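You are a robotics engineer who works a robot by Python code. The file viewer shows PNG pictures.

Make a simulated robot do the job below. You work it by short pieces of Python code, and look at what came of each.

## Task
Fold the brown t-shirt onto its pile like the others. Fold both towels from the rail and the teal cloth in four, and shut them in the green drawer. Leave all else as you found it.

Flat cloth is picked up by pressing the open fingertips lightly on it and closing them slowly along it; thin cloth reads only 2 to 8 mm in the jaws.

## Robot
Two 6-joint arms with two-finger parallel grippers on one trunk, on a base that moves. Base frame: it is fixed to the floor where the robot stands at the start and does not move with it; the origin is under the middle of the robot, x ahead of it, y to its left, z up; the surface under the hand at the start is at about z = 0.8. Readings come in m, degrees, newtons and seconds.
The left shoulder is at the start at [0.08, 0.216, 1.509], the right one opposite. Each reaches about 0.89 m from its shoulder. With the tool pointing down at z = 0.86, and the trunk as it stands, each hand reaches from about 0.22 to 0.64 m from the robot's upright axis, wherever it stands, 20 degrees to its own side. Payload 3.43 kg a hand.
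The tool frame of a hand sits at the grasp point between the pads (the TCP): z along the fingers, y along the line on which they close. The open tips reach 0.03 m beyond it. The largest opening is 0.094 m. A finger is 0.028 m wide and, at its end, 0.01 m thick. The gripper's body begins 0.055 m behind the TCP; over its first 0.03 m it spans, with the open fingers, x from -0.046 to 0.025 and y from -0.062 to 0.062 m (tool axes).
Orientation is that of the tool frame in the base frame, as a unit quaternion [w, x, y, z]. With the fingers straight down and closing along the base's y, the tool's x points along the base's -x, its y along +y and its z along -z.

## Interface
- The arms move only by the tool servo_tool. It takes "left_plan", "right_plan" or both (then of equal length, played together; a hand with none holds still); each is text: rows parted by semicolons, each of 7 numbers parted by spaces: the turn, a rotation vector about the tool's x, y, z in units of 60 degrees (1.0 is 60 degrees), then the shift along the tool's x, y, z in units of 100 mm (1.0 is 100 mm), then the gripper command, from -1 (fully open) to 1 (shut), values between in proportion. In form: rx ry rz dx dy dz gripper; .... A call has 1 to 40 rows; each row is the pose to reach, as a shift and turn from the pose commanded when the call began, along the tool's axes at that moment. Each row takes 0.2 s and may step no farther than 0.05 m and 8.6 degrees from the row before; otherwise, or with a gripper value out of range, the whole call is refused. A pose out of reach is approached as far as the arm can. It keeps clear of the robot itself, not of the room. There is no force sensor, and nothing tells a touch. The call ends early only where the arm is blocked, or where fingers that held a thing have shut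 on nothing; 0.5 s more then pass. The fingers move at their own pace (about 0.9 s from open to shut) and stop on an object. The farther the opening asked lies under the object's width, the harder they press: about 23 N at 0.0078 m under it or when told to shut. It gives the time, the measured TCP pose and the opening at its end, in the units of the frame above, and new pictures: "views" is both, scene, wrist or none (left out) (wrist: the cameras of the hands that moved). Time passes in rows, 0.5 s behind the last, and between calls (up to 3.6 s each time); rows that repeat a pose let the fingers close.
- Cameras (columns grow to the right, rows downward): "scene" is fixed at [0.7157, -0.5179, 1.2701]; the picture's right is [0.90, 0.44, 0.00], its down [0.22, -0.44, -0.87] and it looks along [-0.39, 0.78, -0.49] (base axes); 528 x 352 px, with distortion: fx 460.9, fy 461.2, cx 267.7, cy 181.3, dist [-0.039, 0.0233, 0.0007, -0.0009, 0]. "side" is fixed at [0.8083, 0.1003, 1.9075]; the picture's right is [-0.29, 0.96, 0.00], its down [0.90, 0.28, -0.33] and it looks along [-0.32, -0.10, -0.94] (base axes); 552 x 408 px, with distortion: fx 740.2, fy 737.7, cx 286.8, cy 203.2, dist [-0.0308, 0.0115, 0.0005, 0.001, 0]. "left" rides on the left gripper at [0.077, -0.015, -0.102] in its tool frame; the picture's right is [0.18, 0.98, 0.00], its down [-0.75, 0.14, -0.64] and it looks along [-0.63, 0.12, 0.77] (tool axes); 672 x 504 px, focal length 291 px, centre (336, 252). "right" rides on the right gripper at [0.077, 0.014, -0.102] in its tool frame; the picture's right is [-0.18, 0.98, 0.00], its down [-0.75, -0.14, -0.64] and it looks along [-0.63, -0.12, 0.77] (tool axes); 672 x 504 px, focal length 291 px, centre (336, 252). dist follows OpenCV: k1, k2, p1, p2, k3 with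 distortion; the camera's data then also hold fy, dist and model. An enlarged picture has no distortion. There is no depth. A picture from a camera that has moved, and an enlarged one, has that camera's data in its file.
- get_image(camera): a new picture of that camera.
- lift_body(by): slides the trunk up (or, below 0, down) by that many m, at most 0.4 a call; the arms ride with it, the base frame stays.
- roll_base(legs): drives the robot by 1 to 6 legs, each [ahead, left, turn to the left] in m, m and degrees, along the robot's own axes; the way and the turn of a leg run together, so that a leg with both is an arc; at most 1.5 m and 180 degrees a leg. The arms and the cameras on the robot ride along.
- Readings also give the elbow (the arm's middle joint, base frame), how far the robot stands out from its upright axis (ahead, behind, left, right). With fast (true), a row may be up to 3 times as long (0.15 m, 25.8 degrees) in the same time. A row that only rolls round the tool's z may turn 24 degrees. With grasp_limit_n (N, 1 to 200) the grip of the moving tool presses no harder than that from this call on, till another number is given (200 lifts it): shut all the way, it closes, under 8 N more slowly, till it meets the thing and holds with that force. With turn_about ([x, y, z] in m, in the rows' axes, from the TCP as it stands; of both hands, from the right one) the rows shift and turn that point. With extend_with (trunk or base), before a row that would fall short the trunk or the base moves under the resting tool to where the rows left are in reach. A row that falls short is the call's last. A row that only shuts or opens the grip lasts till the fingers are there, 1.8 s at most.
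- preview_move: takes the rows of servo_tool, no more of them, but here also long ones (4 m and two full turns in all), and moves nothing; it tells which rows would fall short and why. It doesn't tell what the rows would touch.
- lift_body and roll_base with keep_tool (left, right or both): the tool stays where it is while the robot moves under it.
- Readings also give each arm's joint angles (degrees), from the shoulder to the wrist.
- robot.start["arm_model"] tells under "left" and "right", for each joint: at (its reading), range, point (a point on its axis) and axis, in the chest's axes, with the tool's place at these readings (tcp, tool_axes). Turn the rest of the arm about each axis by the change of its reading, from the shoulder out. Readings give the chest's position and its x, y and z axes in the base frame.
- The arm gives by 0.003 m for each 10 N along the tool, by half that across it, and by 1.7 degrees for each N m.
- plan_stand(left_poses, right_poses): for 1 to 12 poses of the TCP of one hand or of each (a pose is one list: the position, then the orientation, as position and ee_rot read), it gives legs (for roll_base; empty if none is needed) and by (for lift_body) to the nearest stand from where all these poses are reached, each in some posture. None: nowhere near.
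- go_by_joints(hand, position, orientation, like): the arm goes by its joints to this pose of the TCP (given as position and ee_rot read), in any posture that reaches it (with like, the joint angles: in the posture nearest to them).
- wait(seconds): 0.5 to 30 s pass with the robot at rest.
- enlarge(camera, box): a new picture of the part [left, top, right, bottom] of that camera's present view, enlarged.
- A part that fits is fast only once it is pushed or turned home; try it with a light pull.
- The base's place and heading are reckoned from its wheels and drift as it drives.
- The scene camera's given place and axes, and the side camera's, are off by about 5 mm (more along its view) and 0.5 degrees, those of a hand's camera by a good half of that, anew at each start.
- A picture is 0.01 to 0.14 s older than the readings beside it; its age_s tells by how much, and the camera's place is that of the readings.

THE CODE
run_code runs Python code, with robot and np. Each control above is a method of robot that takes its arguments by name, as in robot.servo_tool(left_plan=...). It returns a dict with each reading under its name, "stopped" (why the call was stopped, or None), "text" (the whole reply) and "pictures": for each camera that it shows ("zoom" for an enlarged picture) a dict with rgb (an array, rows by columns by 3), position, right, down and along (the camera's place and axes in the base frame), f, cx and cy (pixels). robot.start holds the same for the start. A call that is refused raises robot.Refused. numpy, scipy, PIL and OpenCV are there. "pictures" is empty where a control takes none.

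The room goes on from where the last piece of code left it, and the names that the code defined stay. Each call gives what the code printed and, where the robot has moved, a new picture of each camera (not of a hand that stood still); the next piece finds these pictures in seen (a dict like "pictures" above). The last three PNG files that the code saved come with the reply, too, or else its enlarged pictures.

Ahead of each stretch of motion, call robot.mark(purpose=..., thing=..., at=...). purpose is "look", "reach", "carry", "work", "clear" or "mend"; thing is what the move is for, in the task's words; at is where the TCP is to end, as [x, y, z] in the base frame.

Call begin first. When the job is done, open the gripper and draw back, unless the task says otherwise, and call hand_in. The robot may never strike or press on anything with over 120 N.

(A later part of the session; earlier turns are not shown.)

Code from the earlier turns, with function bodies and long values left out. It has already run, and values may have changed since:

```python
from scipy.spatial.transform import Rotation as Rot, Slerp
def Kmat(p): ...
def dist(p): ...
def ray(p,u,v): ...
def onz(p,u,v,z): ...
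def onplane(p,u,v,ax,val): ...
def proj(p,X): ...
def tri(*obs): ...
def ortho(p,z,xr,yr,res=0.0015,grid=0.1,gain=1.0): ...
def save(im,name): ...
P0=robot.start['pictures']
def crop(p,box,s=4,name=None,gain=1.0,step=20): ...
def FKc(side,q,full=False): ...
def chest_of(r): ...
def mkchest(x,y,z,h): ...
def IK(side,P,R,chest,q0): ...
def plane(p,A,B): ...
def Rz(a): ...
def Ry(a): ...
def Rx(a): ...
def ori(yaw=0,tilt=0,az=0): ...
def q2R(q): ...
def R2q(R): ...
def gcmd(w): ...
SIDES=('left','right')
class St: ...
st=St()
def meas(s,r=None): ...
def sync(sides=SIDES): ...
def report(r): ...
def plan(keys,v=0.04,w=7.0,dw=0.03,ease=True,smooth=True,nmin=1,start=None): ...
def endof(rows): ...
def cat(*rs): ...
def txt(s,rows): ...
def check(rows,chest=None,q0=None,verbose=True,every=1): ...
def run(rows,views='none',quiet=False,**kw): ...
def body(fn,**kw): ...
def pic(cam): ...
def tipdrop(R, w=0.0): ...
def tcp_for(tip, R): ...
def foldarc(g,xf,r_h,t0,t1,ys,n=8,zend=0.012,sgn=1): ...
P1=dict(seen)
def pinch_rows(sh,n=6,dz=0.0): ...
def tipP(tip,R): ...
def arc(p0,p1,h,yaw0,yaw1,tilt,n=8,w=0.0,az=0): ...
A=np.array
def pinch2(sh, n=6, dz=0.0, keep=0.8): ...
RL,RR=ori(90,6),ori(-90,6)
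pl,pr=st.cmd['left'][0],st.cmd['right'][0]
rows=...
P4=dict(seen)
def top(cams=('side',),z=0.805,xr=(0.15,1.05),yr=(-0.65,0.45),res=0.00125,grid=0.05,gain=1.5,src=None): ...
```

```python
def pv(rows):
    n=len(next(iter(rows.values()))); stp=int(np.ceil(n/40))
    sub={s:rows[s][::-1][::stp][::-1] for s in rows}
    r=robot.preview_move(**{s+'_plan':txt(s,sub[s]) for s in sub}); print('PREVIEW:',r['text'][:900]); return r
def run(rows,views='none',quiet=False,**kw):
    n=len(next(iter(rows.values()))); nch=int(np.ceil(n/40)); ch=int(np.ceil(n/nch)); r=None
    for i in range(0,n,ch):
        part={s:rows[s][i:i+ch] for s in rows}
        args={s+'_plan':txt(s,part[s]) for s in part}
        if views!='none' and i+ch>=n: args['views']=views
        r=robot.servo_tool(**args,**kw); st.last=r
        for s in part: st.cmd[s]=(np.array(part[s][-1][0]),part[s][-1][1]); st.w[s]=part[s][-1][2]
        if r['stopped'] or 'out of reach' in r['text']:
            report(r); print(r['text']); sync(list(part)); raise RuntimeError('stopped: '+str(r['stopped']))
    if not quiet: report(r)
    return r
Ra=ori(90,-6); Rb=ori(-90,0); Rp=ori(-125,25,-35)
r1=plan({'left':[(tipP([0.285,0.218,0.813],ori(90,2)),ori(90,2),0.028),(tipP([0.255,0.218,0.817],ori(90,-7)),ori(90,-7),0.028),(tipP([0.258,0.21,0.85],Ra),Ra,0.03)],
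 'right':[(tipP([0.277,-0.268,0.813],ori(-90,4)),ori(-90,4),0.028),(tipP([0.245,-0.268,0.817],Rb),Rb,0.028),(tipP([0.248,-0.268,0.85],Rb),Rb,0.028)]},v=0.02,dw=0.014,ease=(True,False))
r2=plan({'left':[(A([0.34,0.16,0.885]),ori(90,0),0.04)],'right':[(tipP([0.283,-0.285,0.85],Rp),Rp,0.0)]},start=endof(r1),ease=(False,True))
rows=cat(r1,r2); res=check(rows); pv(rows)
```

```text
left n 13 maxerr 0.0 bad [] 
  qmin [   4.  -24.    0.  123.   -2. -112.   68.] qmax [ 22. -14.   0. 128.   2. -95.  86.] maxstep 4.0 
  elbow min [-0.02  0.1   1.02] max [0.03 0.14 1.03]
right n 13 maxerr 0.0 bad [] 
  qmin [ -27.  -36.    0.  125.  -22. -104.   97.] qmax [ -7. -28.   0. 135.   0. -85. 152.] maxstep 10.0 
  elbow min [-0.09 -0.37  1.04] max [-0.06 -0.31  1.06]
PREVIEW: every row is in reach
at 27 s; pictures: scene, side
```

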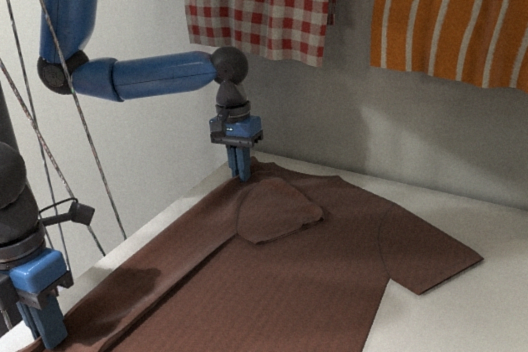

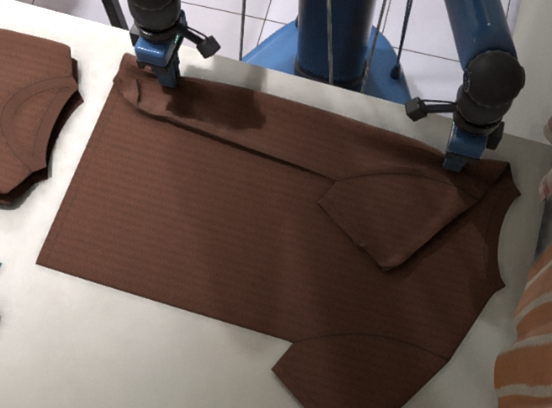

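```python
robot.mark(purpose='clear',thing='brown t-shirt',at=[0.275,-0.28,0.877])
r=run(rows)
```

```text
t 29.9 stopped: None base [-0.0021, -0.0746, -0.3] chest [0.0001, -0.0748, 1.3785]
  left [0.3406 0.1598 0.8858] err mm [ 0.6 -0.2  0.8] deg 0.2 w 0.039 q [4.1, -13.8, 0.0, 123.6, -0.1, -109.8, 85.9] el [0.03, 0.137, 1.018]
  right [ 0.2739 -0.2776  0.8761] err mm [ 1.3  0.1 -1.1] deg 0.1 w 0.0 q [-27.0, -35.8, 0.0, 132.3, -22.0, -84.4, 151.9] el [-0.082, -0.373, 1.063]
at 30 s; pictures: scene, right, left, side
```

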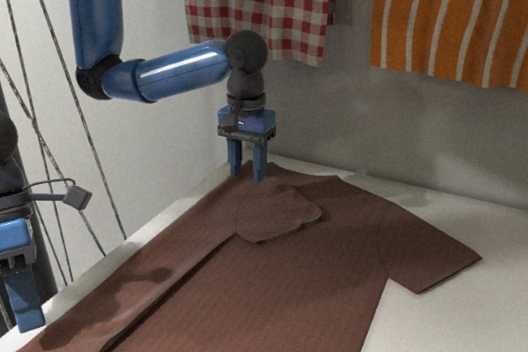

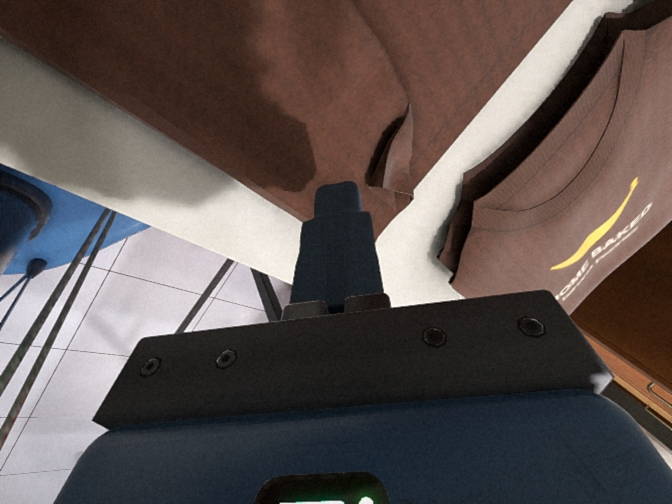

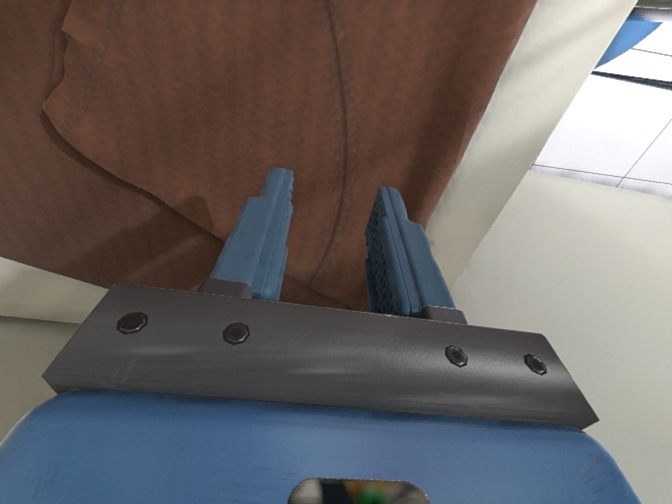

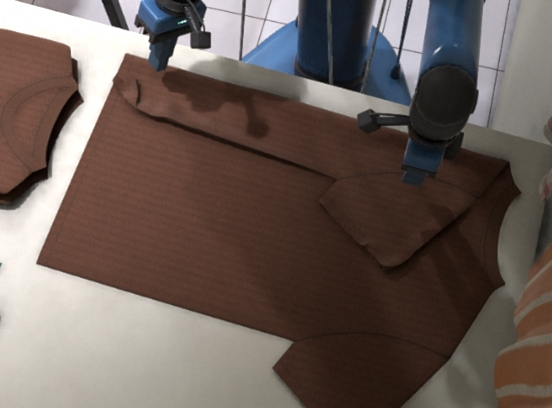

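```python
P5=dict(seen)
a=robot.enlarge(camera='right',box=[310,80,470,230])['pictures']['zoom']
b=robot.enlarge(camera='side',box=[100,45,200,135])['pictures']['zoom']
c=robot.enlarge(camera='right',box=[480,220,672,480])['pictures']['zoom']
```

```text
at 30 s; pictures: 041_zoom.png, 042_zoom.png, 043_zoom.png
```

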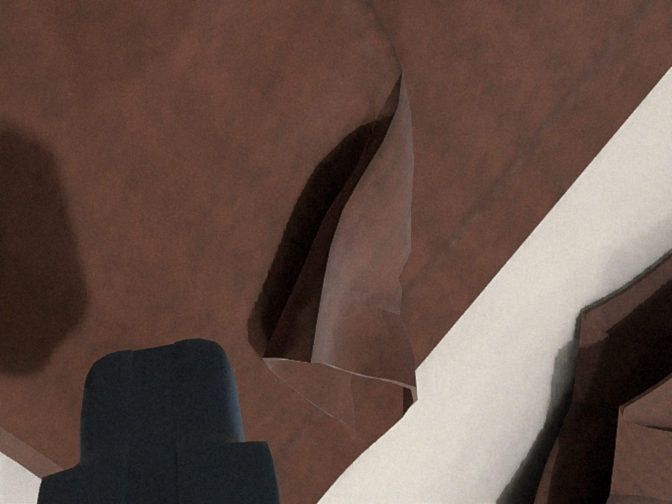

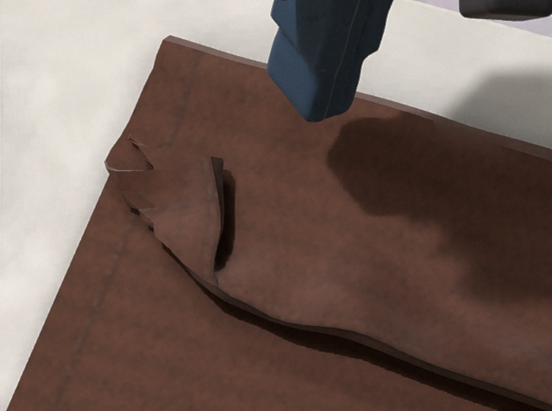

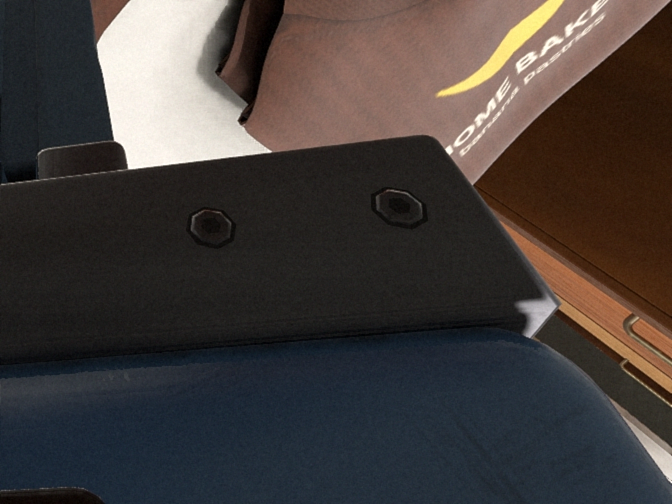

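```python
print('tip',tri((a,264,357),(b,222,158)))
print('tip top',tri((a,312,362),(b,212,157)))
print('hinge far',tri((a,402,70),(b,216,287)))
print('hinge hem',tri((a,416,388),(b,106,165)))
print('mid',tri((a,340,215),(b,220,225)))
top(('side',),src=P5,xr=(0.15,0.85),yr=(-0.6,0.42),res=0.001)
```

```text
tip (array([ 0.3043, -0.3142,  0.8218]), [0.001, 0.001])
tip top (array([ 0.3091, -0.3146,  0.8321]), [0.0019, 0.0019])
hinge far (array([ 0.3546, -0.2975,  0.8228]), [0.0014, 0.0014])
hinge hem (array([ 0.3202, -0.3529,  0.8212]), [0.0002, 0.0002])
mid (array([ 0.3312, -0.3046,  0.8246]), [0.0016, 0.0016])
at 30 s; pictures: top_side.png
```

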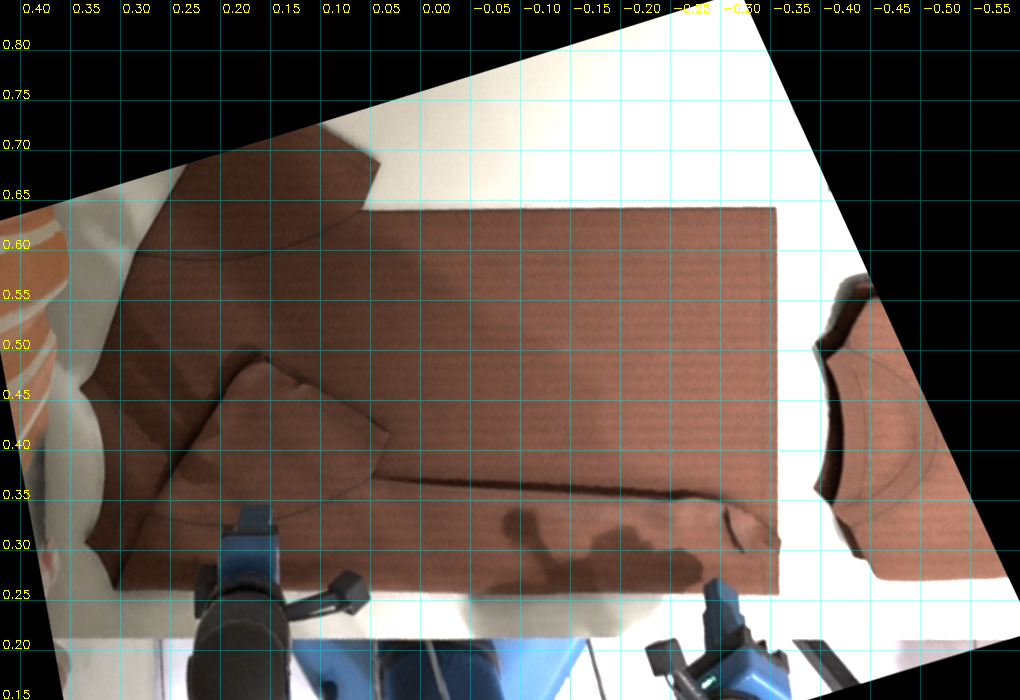

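```python
robot.mark(purpose='mend',thing='brown t-shirt (turned-back hem corner)',at=[0.39,-0.345,0.85])
R1=ori(-118,12,-30)
rows=plan({'right':[(tipP([0.281,-0.296,0.822],Rp),Rp,0),(tipP([0.292,-0.304,0.815],Rp),Rp,0),(tipP([0.385,-0.352,0.816],Rp),Rp,0),(tipP([0.42,-0.35,0.85],R1),R1,0),(A([0.48,-0.25,0.925]),ori(-90,0),0.04)]},v=0.025)
res=check(rows); pv(rows)
r=run(rows)
KL=arc([0.722,0.16,0.803],[0.352,0.16,0.822],0.16,90,90,[0,22,34,28,18])
KR=arc([0.598,-0.325,0.803],[0.472,-0.325,0.816],0.07,-90,-90,[0,8,15,20,25])
stt={'left':(A([0.738,0.16,0.83]),ori(90),0),'right':(A([0.614,-0.325,0.83]),ori(-90),0)}
rows=plan({'left':KL,'right':KR},v=0.03,start=stt)
for cz in (1.33,1.31): res=check(rows,mkchest(0,-0.075,cz,-15))
```

```text
right n 15 maxerr 0.9 bad [] 
  qmin [ -26.  -36.    0.  105.  -22. -115.   96.] qmax [  7.  10.   0. 131.   0. -75. 152.] maxstep 9.0 
  elbow min [-0.09 -0.37  1.01] max [ 0.18 -0.28  1.07]
PREVIEW: every row is in reach
t 33.3 stopped: None base [-0.0021, -0.0746, -0.3] chest [0.0003, -0.0746, 1.3785]
  left [0.341  0.1598 0.8852] err mm [ 1.  -0.2  0.2] deg 0.2 w 0.039 q [4.1, -13.8, 0.0, 123.5, -0.1, -109.7, 85.9] el [0.03, 0.137, 1.018]
  right [ 0.4807 -0.25    0.9235] err mm [ 0.7  0.  -1.5] deg 0.4 w 0.0398 q [-5.8, 10.2, 0.0, 104.8, -0.1, -115.3, 95.7] el [0.18, -0.28, 1.029]
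left n 20 maxerr 12.3 bad [13, 14, 15] 
  qmin [  20.  -33.    0.   45.    0. -104.   72.] qmax [ 34.  44.   0. 147.   8. -86.  85.] maxstep 18.0 
  elbow min [-0.02  0.06  0.97] max [0.41 0.13 1.09]
right n 20 maxerr 0.0 bad [] 
  qmin [ -13.    0.    0.   47.    0. -101.   87.] qmax [-12.  42.   0. 109.   1. -83.  88.] maxstep 9.0 
  elbow min [ 0.06 -0.31  0.97] max [ 0.29 -0.31  1.08]
left n 20 maxerr 26.2 bad [12, 13, 14, 15, 16] 
  qmin [  20.  -32.    0.   50.    0. -109.   73.] qmax [ 34.  43.   0. 147.   8. -90.  85.] maxstep 16.0 
  elbow min [-0.02  0.06  0.95] max [0.41 0.13 1.07]
right n 20 maxerr 0.0 bad [] 
  qmin [ -13.    1.    0.   52.    0. -105.   87.] qmax [-12.  41.   0. 112.   1. -86.  88.] maxstep 8.0 
  elbow min [ 0.06 -0.31  0.95] max [ 0.29 -0.31  1.06]
at 33 s; pictures: scene, right, side
```

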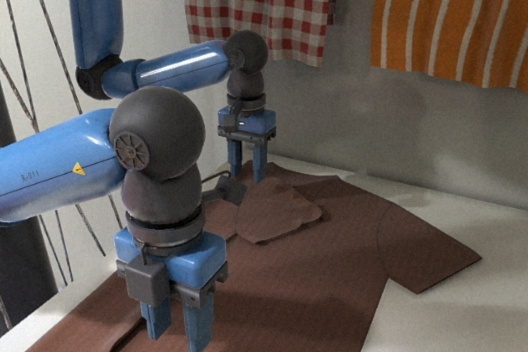

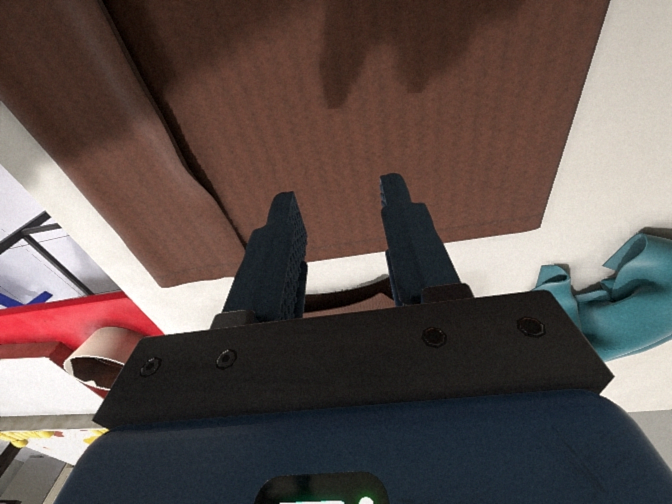

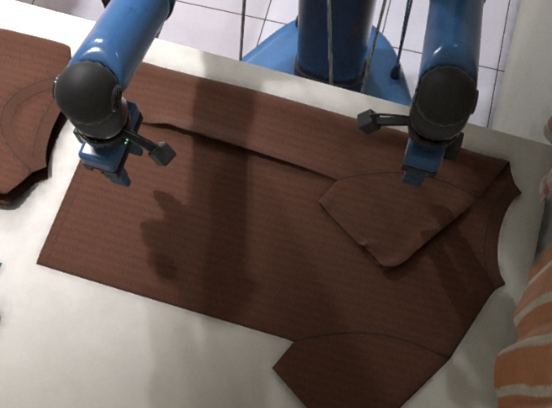

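```python
for hd,cz,h,tl in [(-15,1.32,0.14,[0,15,24,17,8]),(-13,1.32,0.14,[0,15,24,17,8]),(-13,1.32,0.15,[0,15,26,20,8])]:
    KL=arc([0.722,0.16,0.803],[0.352,0.16,0.822],h,90,90,tl)
    rows=plan({'left':KL,'right':KR},v=0.03,start=stt)
    rows=cat({s:[stt[s]] for s in stt},rows)
    print(hd,cz); res=check(rows,mkchest(0,-0.075,cz,hd))
```

```text
-15 1.32
left n 20 maxerr 7.4 bad [11, 12, 13, 14] 
  qmin [  19.  -25.    0.   35.    0. -115.   76.] qmax [ 30.  48.   0. 146.   4. -84.  86.] maxstep 16.0 
  elbow min [0.02 0.08 0.96] max [0.43 0.14 1.11]
right n 20 maxerr 0.0 bad [] 
  qmin [ -13.    1.    0.   44.    0. -103.   87.] qmax [-12.  44.   0. 111.   1. -84.  88.] maxstep 10.0 
  elbow min [ 0.06 -0.31  0.96] max [ 0.3  -0.31  1.08]
-13 1.32
left n 20 maxerr 7.4 bad [12, 13, 14] 
  qmin [  17.  -24.    0.   30.    0. -115.   78.] qmax [ 26.  51.   0. 145.   4. -81.  86.] maxstep 17.0 
  elbow min [0.02 0.09 0.96] max [0.43 0.14 1.12]
right n 20 maxerr 0.0 bad [] 
  qmin [ -11.   -1.    0.   48.    0. -104.   87.] qmax [ -9.  41.   0. 112.   2. -85.  88.] maxstep 9.0 
  elbow min [ 0.06 -0.31  0.96] max [ 0.3  -0.31  1.07]
-13 1.32
left n 21 maxerr 3.4 bad [13, 14] 
  qmin [  17.  -24.    0.   30.    0. -115.   78.] qmax [ 26.  51.   0. 147.   4. -81.  86.] maxstep 17.0 
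  elbow min [0.02 0.09 0.96] max [0.43 0.14 1.12]
right n 21 maxerr 0.0 bad [] 
  qmin [ -11.   -1.    0.   48.    0. -104.   87.] qmax [ -9.  41.   0. 112.   2. -85.  88.] maxstep 8.0 
  elbow min [ 0.06 -0.31  0.96] max [ 0.3  -0.31  1.07]
at 33 s; pictures: none, as the robot has not moved
```

```python
def settle_sync():
    st.last=robot.get_image(camera='side') if False else st.last
    sync()
robot.mark(purpose='reach',thing='brown t-shirt (far sleeve and hem corner)',at=[0.614,-0.325,0.83])
r=body('roll_base',legs=[[0,0,-13]])
g=robot.get_image(camera='side'); print(g.keys()); print(g['text'])
```

```text
t 34.7 stopped: None base [-0.0021, -0.0775, -12.8] chest [0.0005, -0.0737, 1.3785]
  left [0.3848 0.0786 0.885 ] err mm [0. 0. 0.] deg 0.0 w 0.039 q [4.1, -13.7, 0.0, 123.5, -0.1, -109.7, 85.9] el [0.077, 0.125, 1.018]
  right [ 0.4298 -0.3521  0.9234] err mm [0. 0. 0.] deg 0.0 w 0.0398 q [-5.8, 10.1, 0.0, 104.8, 0.0, -115.2, 95.8] el [0.129, -0.315, 1.028]
dict_keys(['stopped', 'text', 'taken', 'pictures'])
taken
at 35 s; pictures: scene, right, left, side
```

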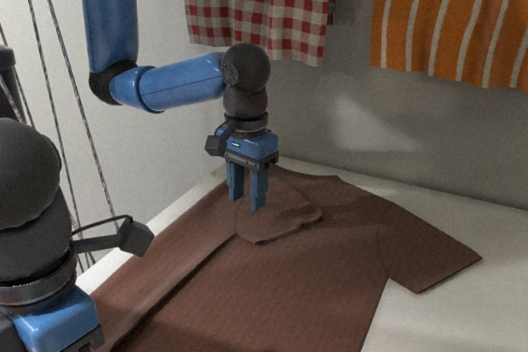

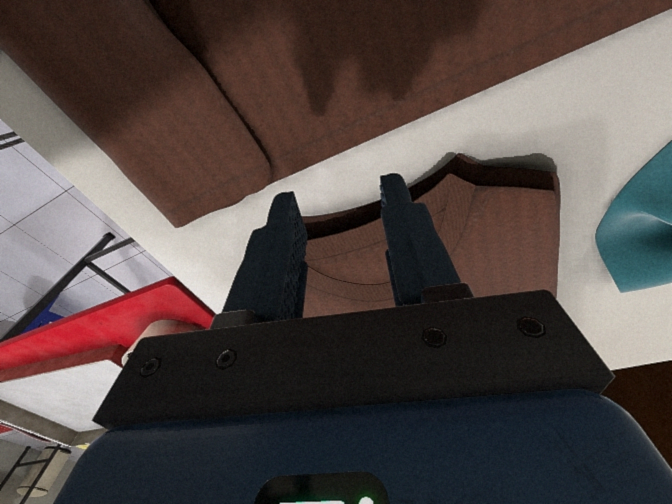

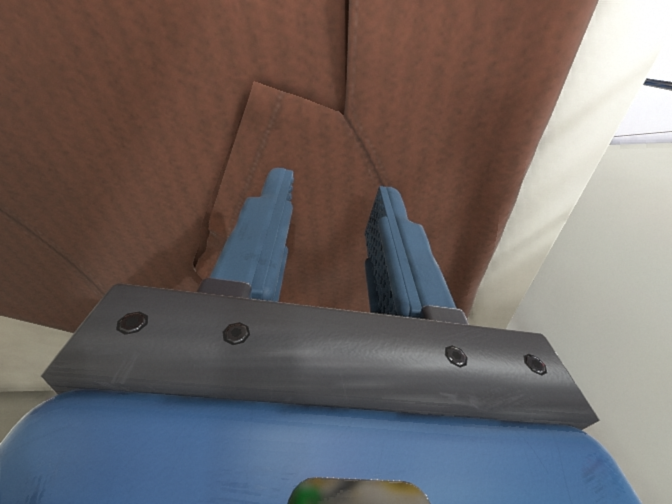

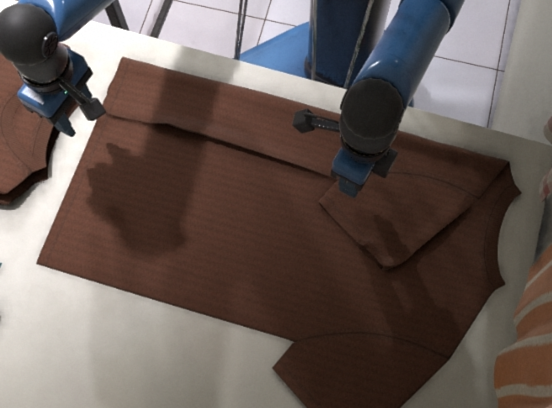

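```python
CT={}
for s in SIDES:
    p,R=meas(s,robot.start); c=P0[s]; Rc=np.array([c['right'],c['down'],c['along']]).T
    CT[s]=(R.T@(np.array(c['position'])-p),R.T@Rc)
def tool_from_cam(s,c):
    Rc=np.array([c['right'],c['down'],c['along']]).T; R=Rot.from_matrix(Rc@CT[s][1].T).as_matrix()
    return np.array(c['position'])-R@CT[s][0],R
def csync(sides=SIDES):
    for s in sides:
        new=tool_from_cam(s,pic(s)); print('csync',s,((new[0]-st.cmd[s][0])*1000).round(1)); st.cmd[s]=new
csync()
rows=plan({'left':[(A([0.738,0.162,0.92]),ori(90),0.04)],'right':[(A([0.617,-0.328,0.92]),ori(-90),0.036)]},v=0.045)
res=check(rows); pv(rows)
if max(res[s][1].max() for s in res)<2:
    run(rows); r=body('lift_body',by=-0.05)
```

```text
csync left [1.3 0.2 0.1]
csync right [ 0.  -1.6 -0. ]
left n 10 maxerr 0.0 bad [] 
  qmin [   6.  -10.    0.   41.   -0. -112.   83.] qmax [ 17.  49.   0. 121.  -0. -89.  86.] maxstep 13.0 
  elbow min [0.1  0.12 1.01] max [0.42 0.14 1.17]
right n 10 maxerr 0.0 bad [] 
  qmin [ -10.   12.    0.   54.   -0. -115.   87.] qmax [ -6.  42.   0. 102.   0. -95.  95.] maxstep 7.0 
  elbow min [ 0.14 -0.32  1.03] max [ 0.3  -0.31  1.13]
PREVIEW: every row is in reach
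t 37.1 stopped: None base [-0.0021, -0.0776, -12.8] chest [0.0004, -0.0747, 1.3785]
  left [0.7369 0.1615 0.9201] err mm [-1.1 -0.5  0.1] deg 0.2 w 0.039 q [17.0, 48.2, 0.0, 41.4, -0.1, -89.6, 86.1] el [0.42, 0.139, 1.165]
  right [ 0.6166 -0.3273  0.9206] err mm [-0.4  0.7  0.6] deg 0.3 w 0.037 q [-10.4, 41.2, 0.0, 54.6, 0.2, -95.6, 87.5] el [0.296, -0.314, 1.131]
t 38.3 stopped: None base [-0.0021, -0.0776, -12.8] chest [-0.0, -0.0747, 1.329]
  left [0.7368 0.1614 0.8707] err mm [0. 0. 0.] deg 0.0 w 0.039 q [17.0, 48.1, 0.0, 41.5, -0.1, -89.6, 86.1] el [0.42, 0.139, 1.115]
  right [ 0.6162 -0.3278  0.8709] err mm [0. 0. 0.] deg 0.0 w 0.037 q [-10.4, 41.2, 0.0, 54.6, 0.2, -95.6, 87.5] el [0.296, -0.315, 1.081]
at 38 s; pictures: scene, right, left, side
```

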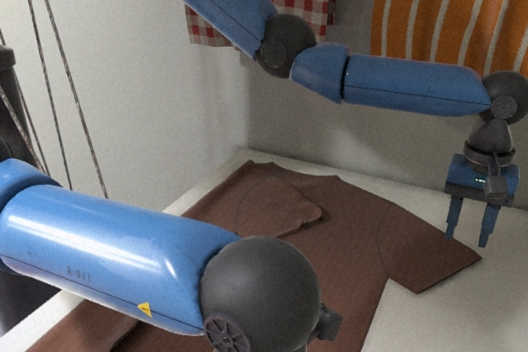

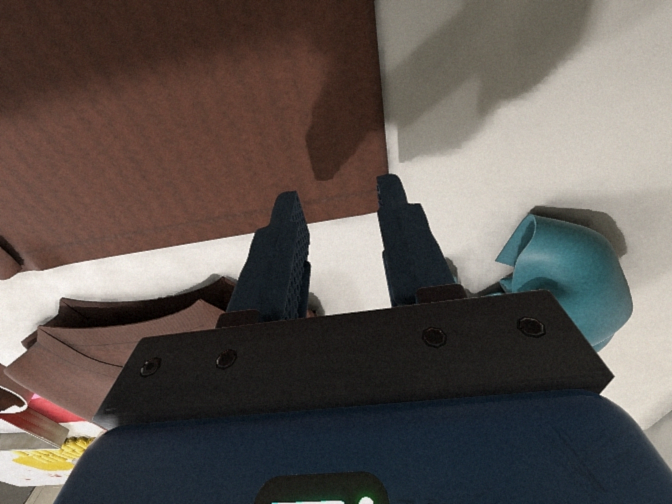

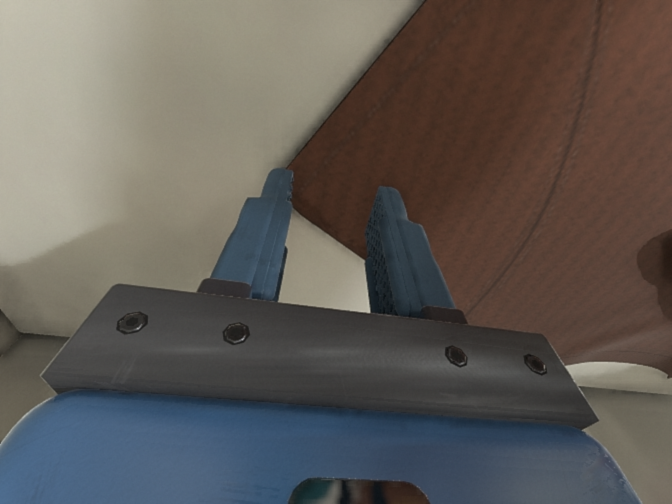

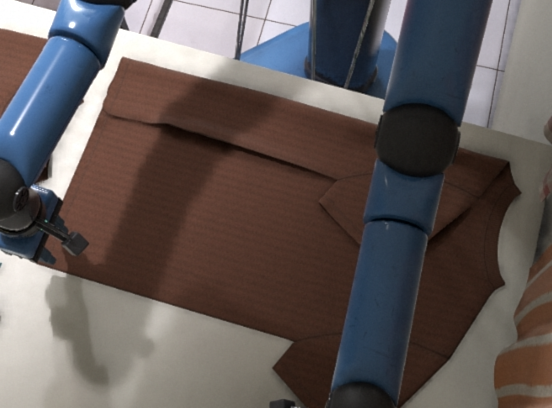

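```python
P6=dict(seen); csync()
def isect(a1,a2,b1,b2):
    a1,a2,b1,b2=[np.r_[p,1.] for p in (a1,a2,b1,b2)]; x=np.cross(np.cross(a1,a2),np.cross(b1,b2)); return x[:2]/x[2]
t=isect((425,0),(292,163),(365,262),(294,208)); print(t,onz(P6['left'],*t,0.804))
t=isect((374,0),(387,172),(100,256),(378,212)); print(t,onz(P6['right'],*t,0.805))
```

```text
csync left [1.4 0.3 0.1]
csync right [ 0.2 -1.4 -0.2]
[270.1087 189.8292] [0.7767 0.1803 0.804 ]
[389.8811 210.1195] [ 0.6466 -0.3594  0.805 ]
at 38 s; pictures: none, as the robot has not moved
```

```python
rows=plan({'left':[(A([0.740,0.171,0.829]),ori(90),0.04)],'right':[(A([0.619,-0.333,0.829]),ori(-90),0.036)]},v=0.015)
res=check(rows); r=run(rows)
r=run(pinch2({'left':[-1,0],'right':[-1,0]},n=5,dz=0.0005))
```

```text
left n 5 maxerr 0.0 bad [] 
  qmin [ 17.  49.   0.  17.  -0. -88.  85.] qmax [ 18.  56.   0.  39.   0. -74.  86.] maxstep 6.0 
  elbow min [0.42 0.14 1.12] max [0.45 0.15 1.16]
right n 5 maxerr 0.0 bad [] 
  qmin [-10.  42.   0.  43.   0. -94.  87.] qmax [-10.  43.   0.  53.   0. -86.  87.] maxstep 3.0 
  elbow min [ 0.3  -0.32  1.08] max [ 0.3  -0.32  1.09]
t 40.1 stopped: None base [-0.0021, -0.0776, -12.8] chest [-0.002, -0.075, 1.3291]
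  left [0.7384 0.1703 0.8332] err mm [-1.6 -0.7  4.2] deg 0.6 w 0.039 q [18.0, 53.6, 0.0, 23.6, 0.4, -77.0, 84.5] el [0.439, 0.145, 1.144]
  right [ 0.619  -0.3309  0.8329] err mm [0.  2.1 3.9] deg 0.1 w 0.0358 q [-10.2, 43.4, 0.0, 43.5, 0.1, -86.9, 87.3] el [0.306, -0.316, 1.091]
t 42.2 stopped: None base [-0.0021, -0.0776, -12.8] chest [-0.0009, -0.0748, 1.329]
  left [0.724  0.1708 0.8334] err mm [ 0.  -0.2  3.9] deg 0.6 w 0.0058 q [18.1, 46.0, 0.0, 38.7, 0.3, -84.3, 84.6] el [0.412, 0.144, 1.104]
  right [ 0.6056 -0.3311  0.8331] err mm [1.  1.9 3.6] deg 0.4 w 0.0046 q [-10.1, 39.2, 0.0, 51.3, -0.1, -90.2, 87.3] el [0.287, -0.315, 1.072]
at 42 s; pictures: scene, right, left, side
```

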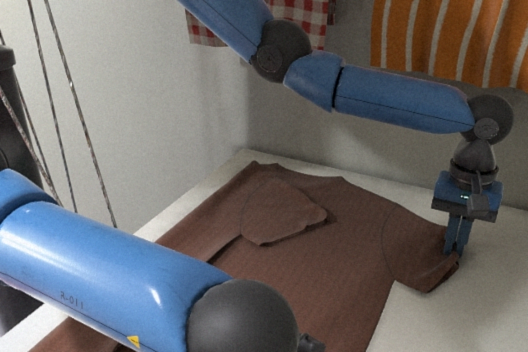

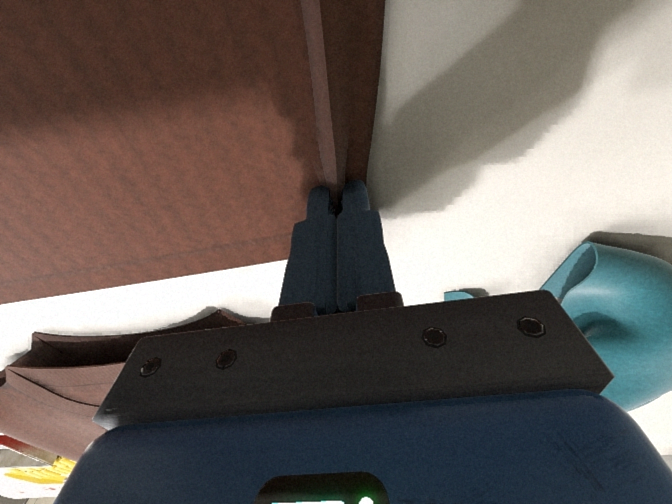

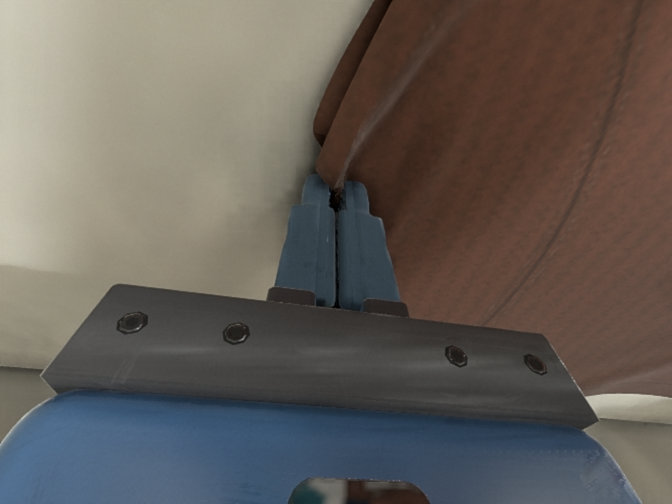

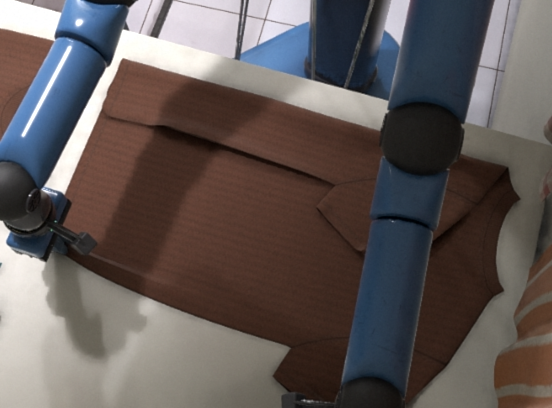

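```python
KL=arc([0.724,0.171,0.803],[0.386,0.171,0.826],0.135,90,90,[0,14,25,21,10])
KR=arc([0.605,-0.333,0.803],[0.478,-0.333,0.817],0.065,-90,-90,[0,8,15,20,25])
rows=plan({'left':KL,'right':KR},v=0.03)
res=check(rows); p=pv(rows)
if 'every row' in p['text']:
    robot.mark(purpose='work',thing='brown t-shirt (fold the far side in)',at=[0.465,-0.333,0.845])
    r=run(rows); top(('side',),xr=(0.15,0.85),yr=(-0.6,0.42),res=0.001)
```

```text
left n 18 maxerr 0.0 bad [] 
  qmin [  18.  -19.    0.   45.    0. -111.   77.] qmax [ 27.  44.   0. 141.   5. -87.  85.] maxstep 15.0 
  elbow min [0.04 0.1  0.97] max [0.4  0.14 1.09]
right n 18 maxerr 0.0 bad [] 
  qmin [ -10.    0.    0.   54.    0. -101.   85.] qmax [ -8.  38.   0. 109.   2. -83.  87.] maxstep 7.0 
  elbow min [ 0.07 -0.32  0.97] max [ 0.28 -0.31  1.07]
PREVIEW: every row is in reach
t 46.4 stopped: None base [-0.0021, -0.0776, -12.8] chest [0.0003, -0.0747, 1.329]
  left [0.3792 0.171  0.8547] err mm [-1.6  0.  -0.8] deg 0.2 w 0.0053 q [26.8, -19.3, 0.0, 130.8, 2.5, -102.0, 76.7] el [0.044, 0.097, 0.975]
  right [ 0.4654 -0.3308  0.8439] err mm [ 0.1  2.2 -0.3] deg 0.2 w 0.0046 q [-8.4, -0.2, 0.0, 108.2, 1.8, -82.9, 85.6] el [0.066, -0.306, 0.967]
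at 47 s; pictures: scene, right, left, side, top_side.png
```

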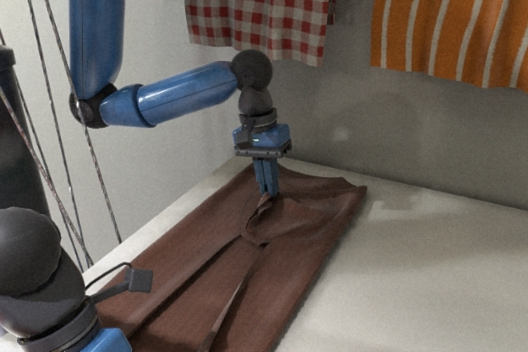

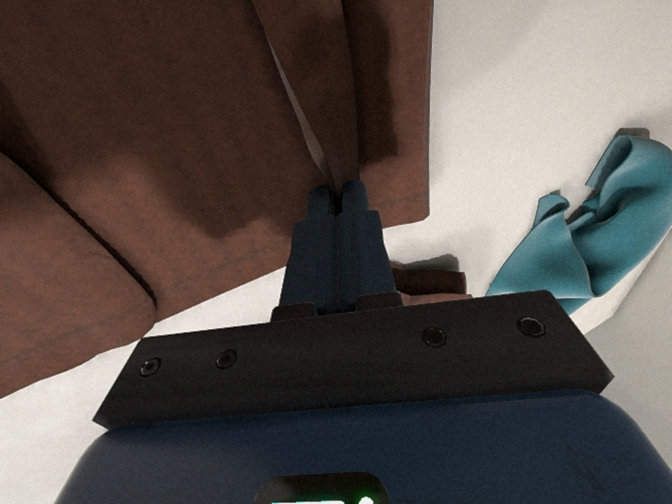

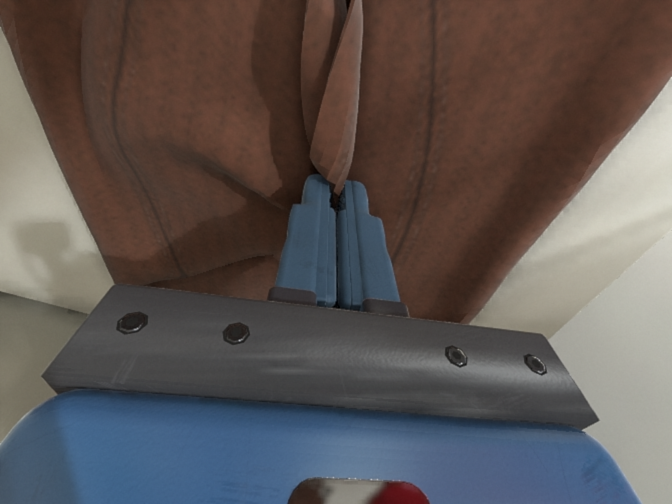

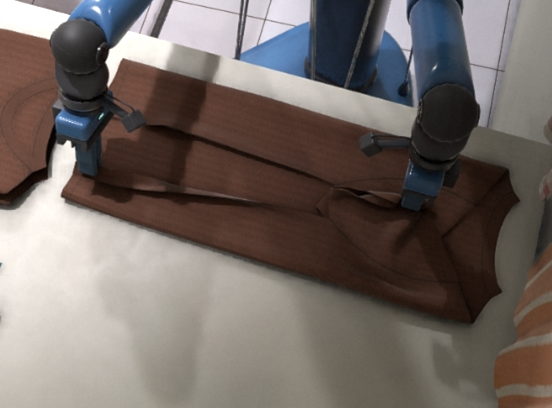

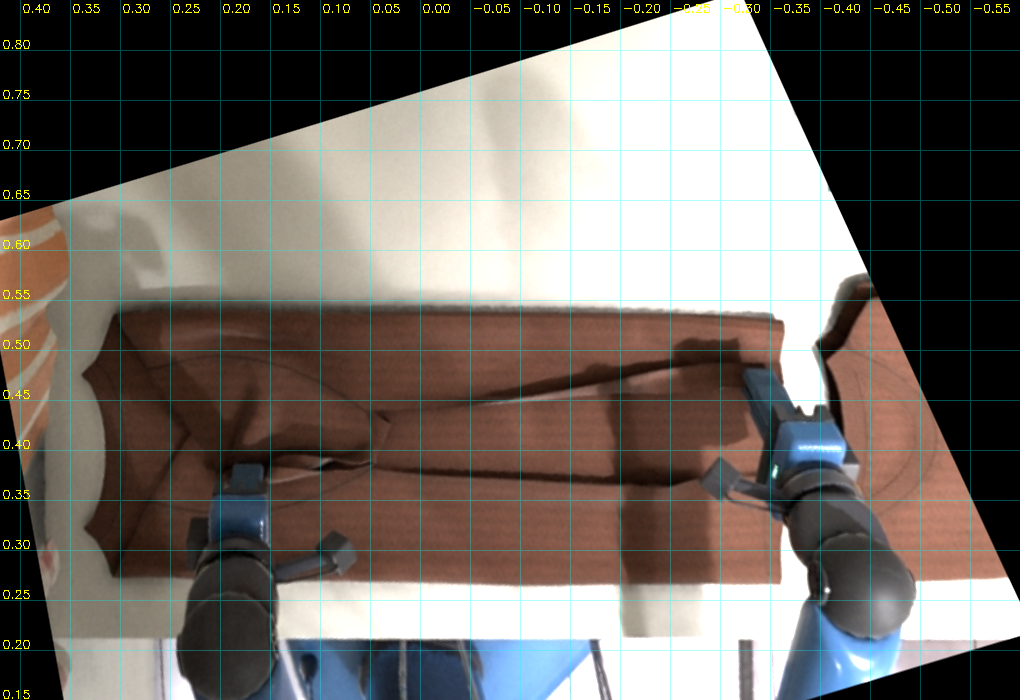

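```python
def segd(a,b,c,d):
    t=np.linspace(0,1,12)[:,None]; X=a+(b-a)*t; v=d-c; u=np.clip(((X-c)@v)/max(v@v,1e-9),0,1)[:,None]
    return np.linalg.norm(X-(c+v*u),axis=1).min()
def caps(s,q,chest):
    P,R,pts=FKc(s,q,True); W=lambda x: chest[0]+chest[1]@x
    sh,el,wr=W(pts[1]),W(pts[3]),W(pts[5]); P=W(P); R=chest[1]@R; T=lambda *x: P+R@np.array(x)
    cy=-0.015 if s=='left' else 0.015
    return [('upper',sh,el,0.052),('fore',el,wr,0.047),('wrist',wr,T(0,0,-0.12),0.047),('body',T(-0.01,-0.035,-0.08),T(-0.01,0.035,-0.08),0.038),('fing',T(0,0,-0.05),T(0,0,0.02),0.025),('cam',T(0.04,0,-0.13),T(0.085,cy,-0.11),0.022)]
def armgap(res,chest=None):
    chest=chest or chest_of(st.last); best=(9,)
    n=max(len(res[s][0]) for s in res)
    for i in range(n):
        C={s:caps(s,res[s][0][i] if s in res else st.last[s+'_joint angles'],chest) for s in SIDES}
        for a in C['left']:
            for b in C['right']:
                g=segd(a[1],a[2],b[1],b[2])-a[3]-b[3]
                if g<best[0]: best=(round(g,3),i,a[0],b[0])
    print('arm gap',best); return best[0]
def oy(ty=0,tx=0,yaw=0): return Rx(ty)@ori(yaw,tx)   # ty>0: fingers point toward +y
print(oy(20)[:,2])
r1=plan({'left':[(tipP([0.374,0.170,0.826],ori(90,6)),ori(90,6),0.028),(tipP([0.322,0.165,0.828],ori(90,-3)),ori(90,-3),0.028),(tipP([0.325,0.155,0.865],ori(90,0)),ori(90,0),0.035)],
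 'right':[(tipP([0.468,-0.333,0.817],ori(-90,14)),ori(-90,14),0.028),(tipP([0.418,-0.333,0.818],ori(-90,3)),ori(-90,3),0.028),(tipP([0.41,-0.333,0.855],ori(-85,8)),ori(-85,8),0.035)]},v=0.02,dw=0.014,ease=(True,False))
RLh,RRh=oy(5,0),oy(5,10)
r2=plan({'left':[(A([0.44,-0.05,0.895]),ori(45,8),0.04),(tipP([0.49,-0.346,0.85],RLh),RLh,0.04)],'right':[(A([0.33,-0.345,0.895]),ori(-40,12),0.04),(tipP([0.305,-0.346,0.85],RRh),RRh,0.04)]},start=endof(r1),ease=(False,True),v=0.045)
rows=cat(r1,r2); res=check(rows); armgap(res); p=pv(rows)
```

```text
[ 0.      0.342  -0.9397]
left n 23 maxerr 13.2 bad [6, 7, 8, 9, 10, 11, 12] 
  qmin [ -40.  -23.    0.   47.   -4. -115.   53.] qmax [ 26.  46.   0. 140.   2. -97.  81.] maxstep 13.0 
  elbow min [ 0.02 -0.11  0.96] max [0.3  0.13 1.1 ]
right n 23 maxerr 0.0 bad [] 
  qmin [  -8.  -15.    0.  104.    0. -111.  -12.] qmax [  2.   6.   0. 133.   8. -86.  86.] maxstep 7.0 
  elbow min [-0.03 -0.31  0.96] max [ 0.1  -0.29  0.97]
arm gap (np.float64(0.04), 19, 'cam', 'body')
PREVIEW: left hand would fall short: row 5, 6, 7, 8, 9, 10, 11, 12, 13 (row 5: the arm would meet the robot's body; short by 0.014 m and 2.0 degrees; the last pose is in reach with the trunk moved by -0.1 m; with extend_with the robot looks for a place from which the rows are in reach)
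at 47 s; pictures: scene, side
```

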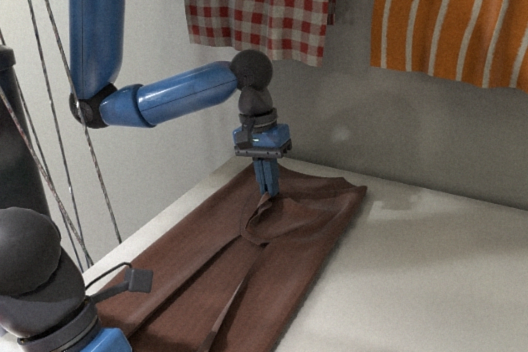

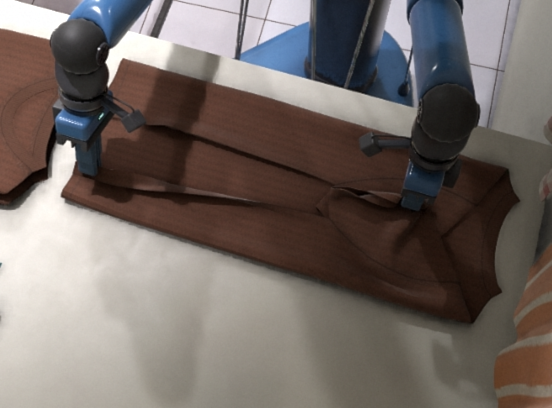

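```python
Ra,Rb,Rc=oy(7,8,90),oy(20,4,90),oy(20,12,85)
r1=plan({'left':[(tipP([0.374,0.170,0.827],Ra),Ra,0.028),(tipP([0.326,0.165,0.831],Rb),Rb,0.028),(tipP([0.345,0.15,0.865],Rc),Rc,0.035)],
 'right':[(tipP([0.468,-0.333,0.817],ori(-90,14)),ori(-90,14),0.028),(tipP([0.418,-0.333,0.818],ori(-90,3)),ori(-90,3),0.028),(tipP([0.41,-0.333,0.855],ori(-85,8)),ori(-85,8),0.035)]},v=0.02,dw=0.014,ease=(True,False))
r2=plan({'left':[(A([0.44,-0.05,0.895]),oy(5,14,45),0.04),(tipP([0.49,-0.346,0.85],RLh),RLh,0.04)],'right':[(A([0.33,-0.345,0.895]),ori(-40,12),0.04),(tipP([0.305,-0.346,0.85],RRh),RRh,0.04)]},start=endof(r1),ease=(False,True),v=0.045)
rows=cat(r1,r2); res=check(rows); armgap(res); p=pv(rows)
if 'every row' in p['text']:
    robot.mark(purpose='clear',thing='brown t-shirt',at=[0.405,-0.333,0.885])
    run(r1,quiet=True)
    robot.mark(purpose='reach',thing='brown t-shirt (hem)',at=[0.305,-0.346,0.833])
    r=run(r2); top(('side',),xr=(0.15,0.85),yr=(-0.6,0.42),res=0.001)
```

```text
left n 23 maxerr 0.0 bad [] 
  qmin [ -40.  -28.    0.   47.  -23. -113.   53.] qmax [ 25.  46.   0. 140.   0. -97.  93.] maxstep 13.0 
  elbow min [-0.01 -0.11  0.96] max [0.3  0.15 1.1 ]
right n 23 maxerr 0.0 bad [] 
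  qmin [  -8.  -15.    0.  104.    0. -111.  -12.] qmax [  2.   6.   0. 133.   8. -86.  86.] maxstep 7.0 
  elbow min [-0.03 -0.31  0.96] max [ 0.1  -0.29  0.97]
arm gap (np.float64(0.035), 19, 'cam', 'body')
PREVIEW: every row is in reach
t 52.9 stopped: None base [-0.0021, -0.0776, -12.8] chest [0.0001, -0.0745, 1.329]
  left [ 0.487  -0.3485  0.8816] err mm [-3.   0.1  1.7] deg 0.4 w 0.0383 q [-40.3, 45.2, 0.0, 48.9, -2.8, -97.9, 52.8] el [0.296, -0.109, 1.1]
  right [ 0.2997 -0.3461  0.8792] err mm [-0.1  2.5 -0.2] deg 0.1 w 0.0406 q [1.7, -15.0, 0.0, 131.9, 7.6, -108.3, -11.1] el [-0.026, -0.288, 0.97]
at 53 s; pictures: scene, right, left, side, top_side.png
```

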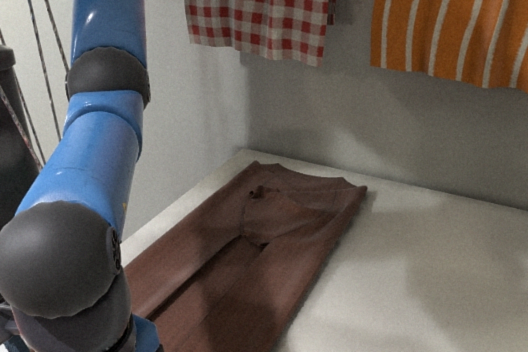

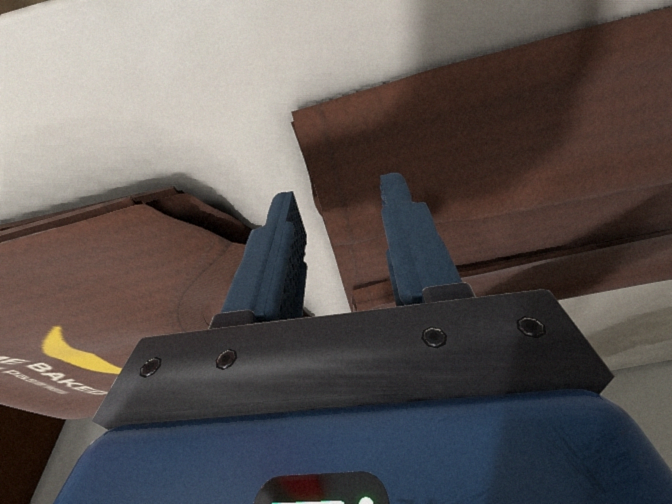

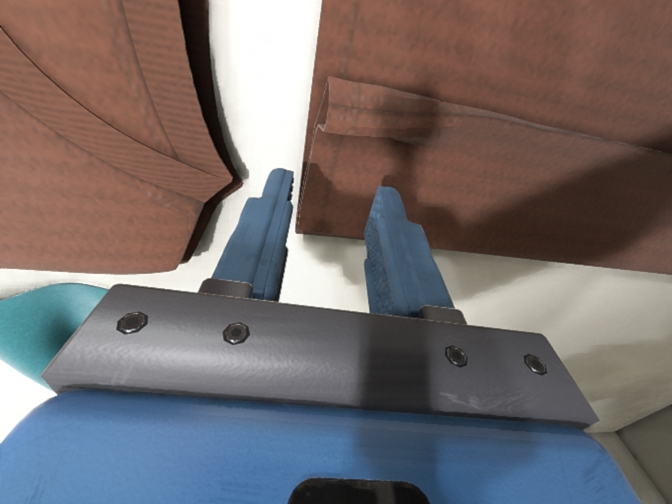

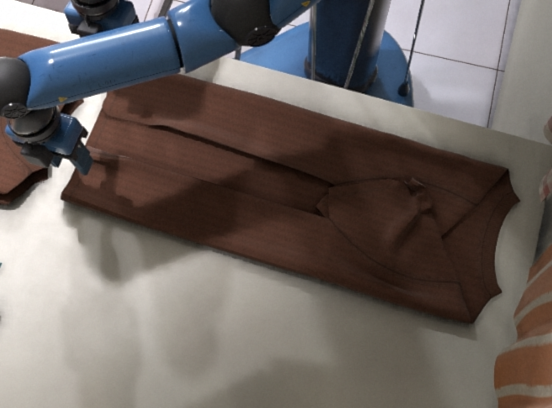

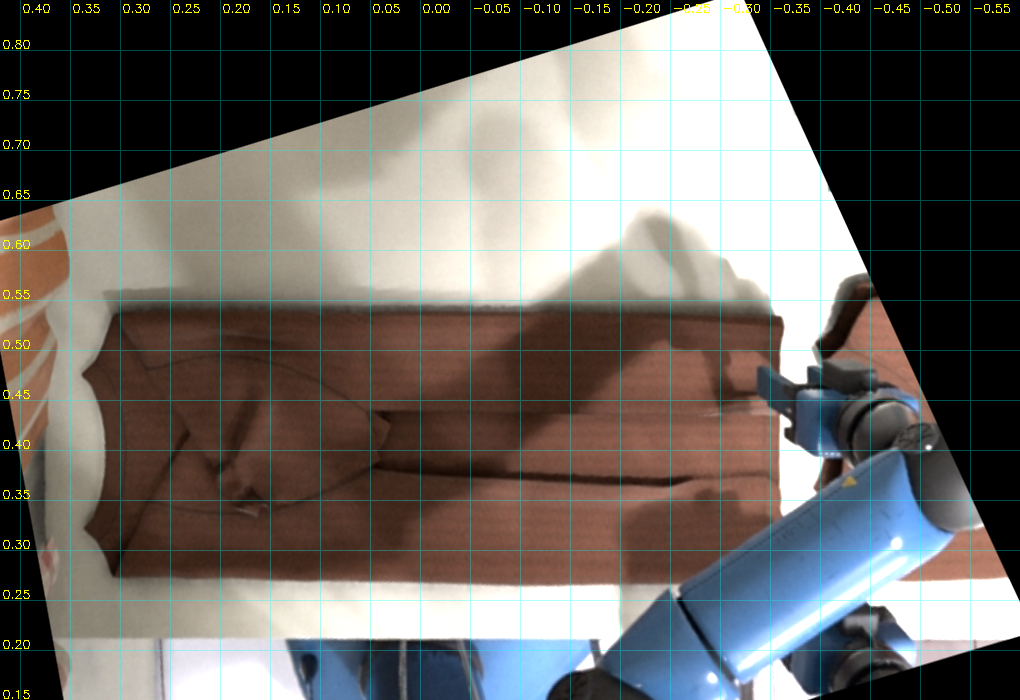

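```python
P7=dict(seen); csync()
for uv in [(296,232),(303,180),(318,126),(329,76)]: print('L',onz(P7['left'],*uv,0.808))
for uv in [(293,112),(308,165),(322,215),(352,300)]: print('R',onz(P7['right'],*uv,0.808))
print('pile neck L',onz(P7['left'],242,184,0.805),onz(P7['left'],233,180,0.826))
```

```text
csync left [-2.9  0.1  1.7]
csync right [-0.1  2.5 -0.2]
L [ 0.5395 -0.362   0.808 ]
L [ 0.4975 -0.3615  0.808 ]
L [ 0.4629 -0.3566  0.808 ]
L [ 0.4374 -0.3545  0.808 ]
R [ 0.2706 -0.3563  0.808 ]
R [ 0.3032 -0.3567  0.808 ]
R [ 0.3452 -0.3574  0.808 ]
R [ 0.4681 -0.3532  0.808 ]
pile neck L [ 0.5073 -0.4     0.805 ] [ 0.494  -0.4013  0.826 ]
at 53 s; pictures: none, as the robot has not moved
```

```python
RRh=oy(5,6)
rows=plan({'left':[(tipP([0.492,-0.342,0.8005],RLh),RLh,0.042)],'right':[(tipP([0.308,-0.340,0.8015],RRh),RRh,0.042)]},v=0.016)
res=check(rows); armgap(res); p=pv(rows)
if 'every row' in p['text']:
    r=run(rows); r=run(pinch2({'left':[0,1],'right':[0,1]},n=5,dz=-0.001,keep=0.75))
```

```text
left n 5 maxerr 0.0 bad [] 
  qmin [-40.  45.   0.  34.  -3. -96.  53.] qmax [-40.  48.   0.  47.  -3. -86.  53.] maxstep 4.0 
  elbow min [ 0.3  -0.12  1.1 ] max [ 0.3  -0.11  1.11]
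right n 5 maxerr 0.0 bad [] 
  qmin [  -0.  -15.    0.  123.    6. -108.  -11.] qmax [   1.  -14.    0.  131.    7. -104.  -11.] maxstep 2.0 
  elbow min [-0.03 -0.29  0.97] max [-0.02 -0.29  0.97]
arm gap (np.float64(0.045), 4, 'cam', 'body')
PREVIEW: every row is in reach
t 54.3 stopped: None base [-0.0022, -0.0777, -12.8] chest [-0.0013, -0.0741, 1.3293]
  left [ 0.4922 -0.3449  0.8335] err mm [ 0.2 -0.3  3.1] deg 0.4 w 0.0414 q [-39.7, 48.5, 0.0, 33.8, -2.9, -86.4, 53.2] el [0.306, -0.117, 1.117]
  right [ 0.305  -0.3427  0.8342] err mm [ 0.1 -0.1  3. ] deg 0.2 w 0.0403 q [-0.1, -13.9, 0.0, 122.9, 6.3, -104.1, -10.7] el [-0.02, -0.291, 0.969]
t 56.5 stopped: None base [-0.0021, -0.0777, -12.8] chest [-0.0009, -0.0746, 1.329]
  left [ 0.4923 -0.3304  0.8342] err mm [ 0.3 -1.5  3.4] deg 0.2 w 0.0077 q [-38.9, 44.0, 0.0, 42.6, -3.2, -90.6, 51.9] el [0.298, -0.101, 1.094]
  right [ 0.3049 -0.3278  0.8351] err mm [ 0.  -0.9  3.5] deg 0.1 w 0.0086 q [-3.4, -14.5, 0.0, 123.6, 6.1, -103.8, -7.6] el [-0.024, -0.294, 0.969]
at 57 s; pictures: scene, right, left, side
```

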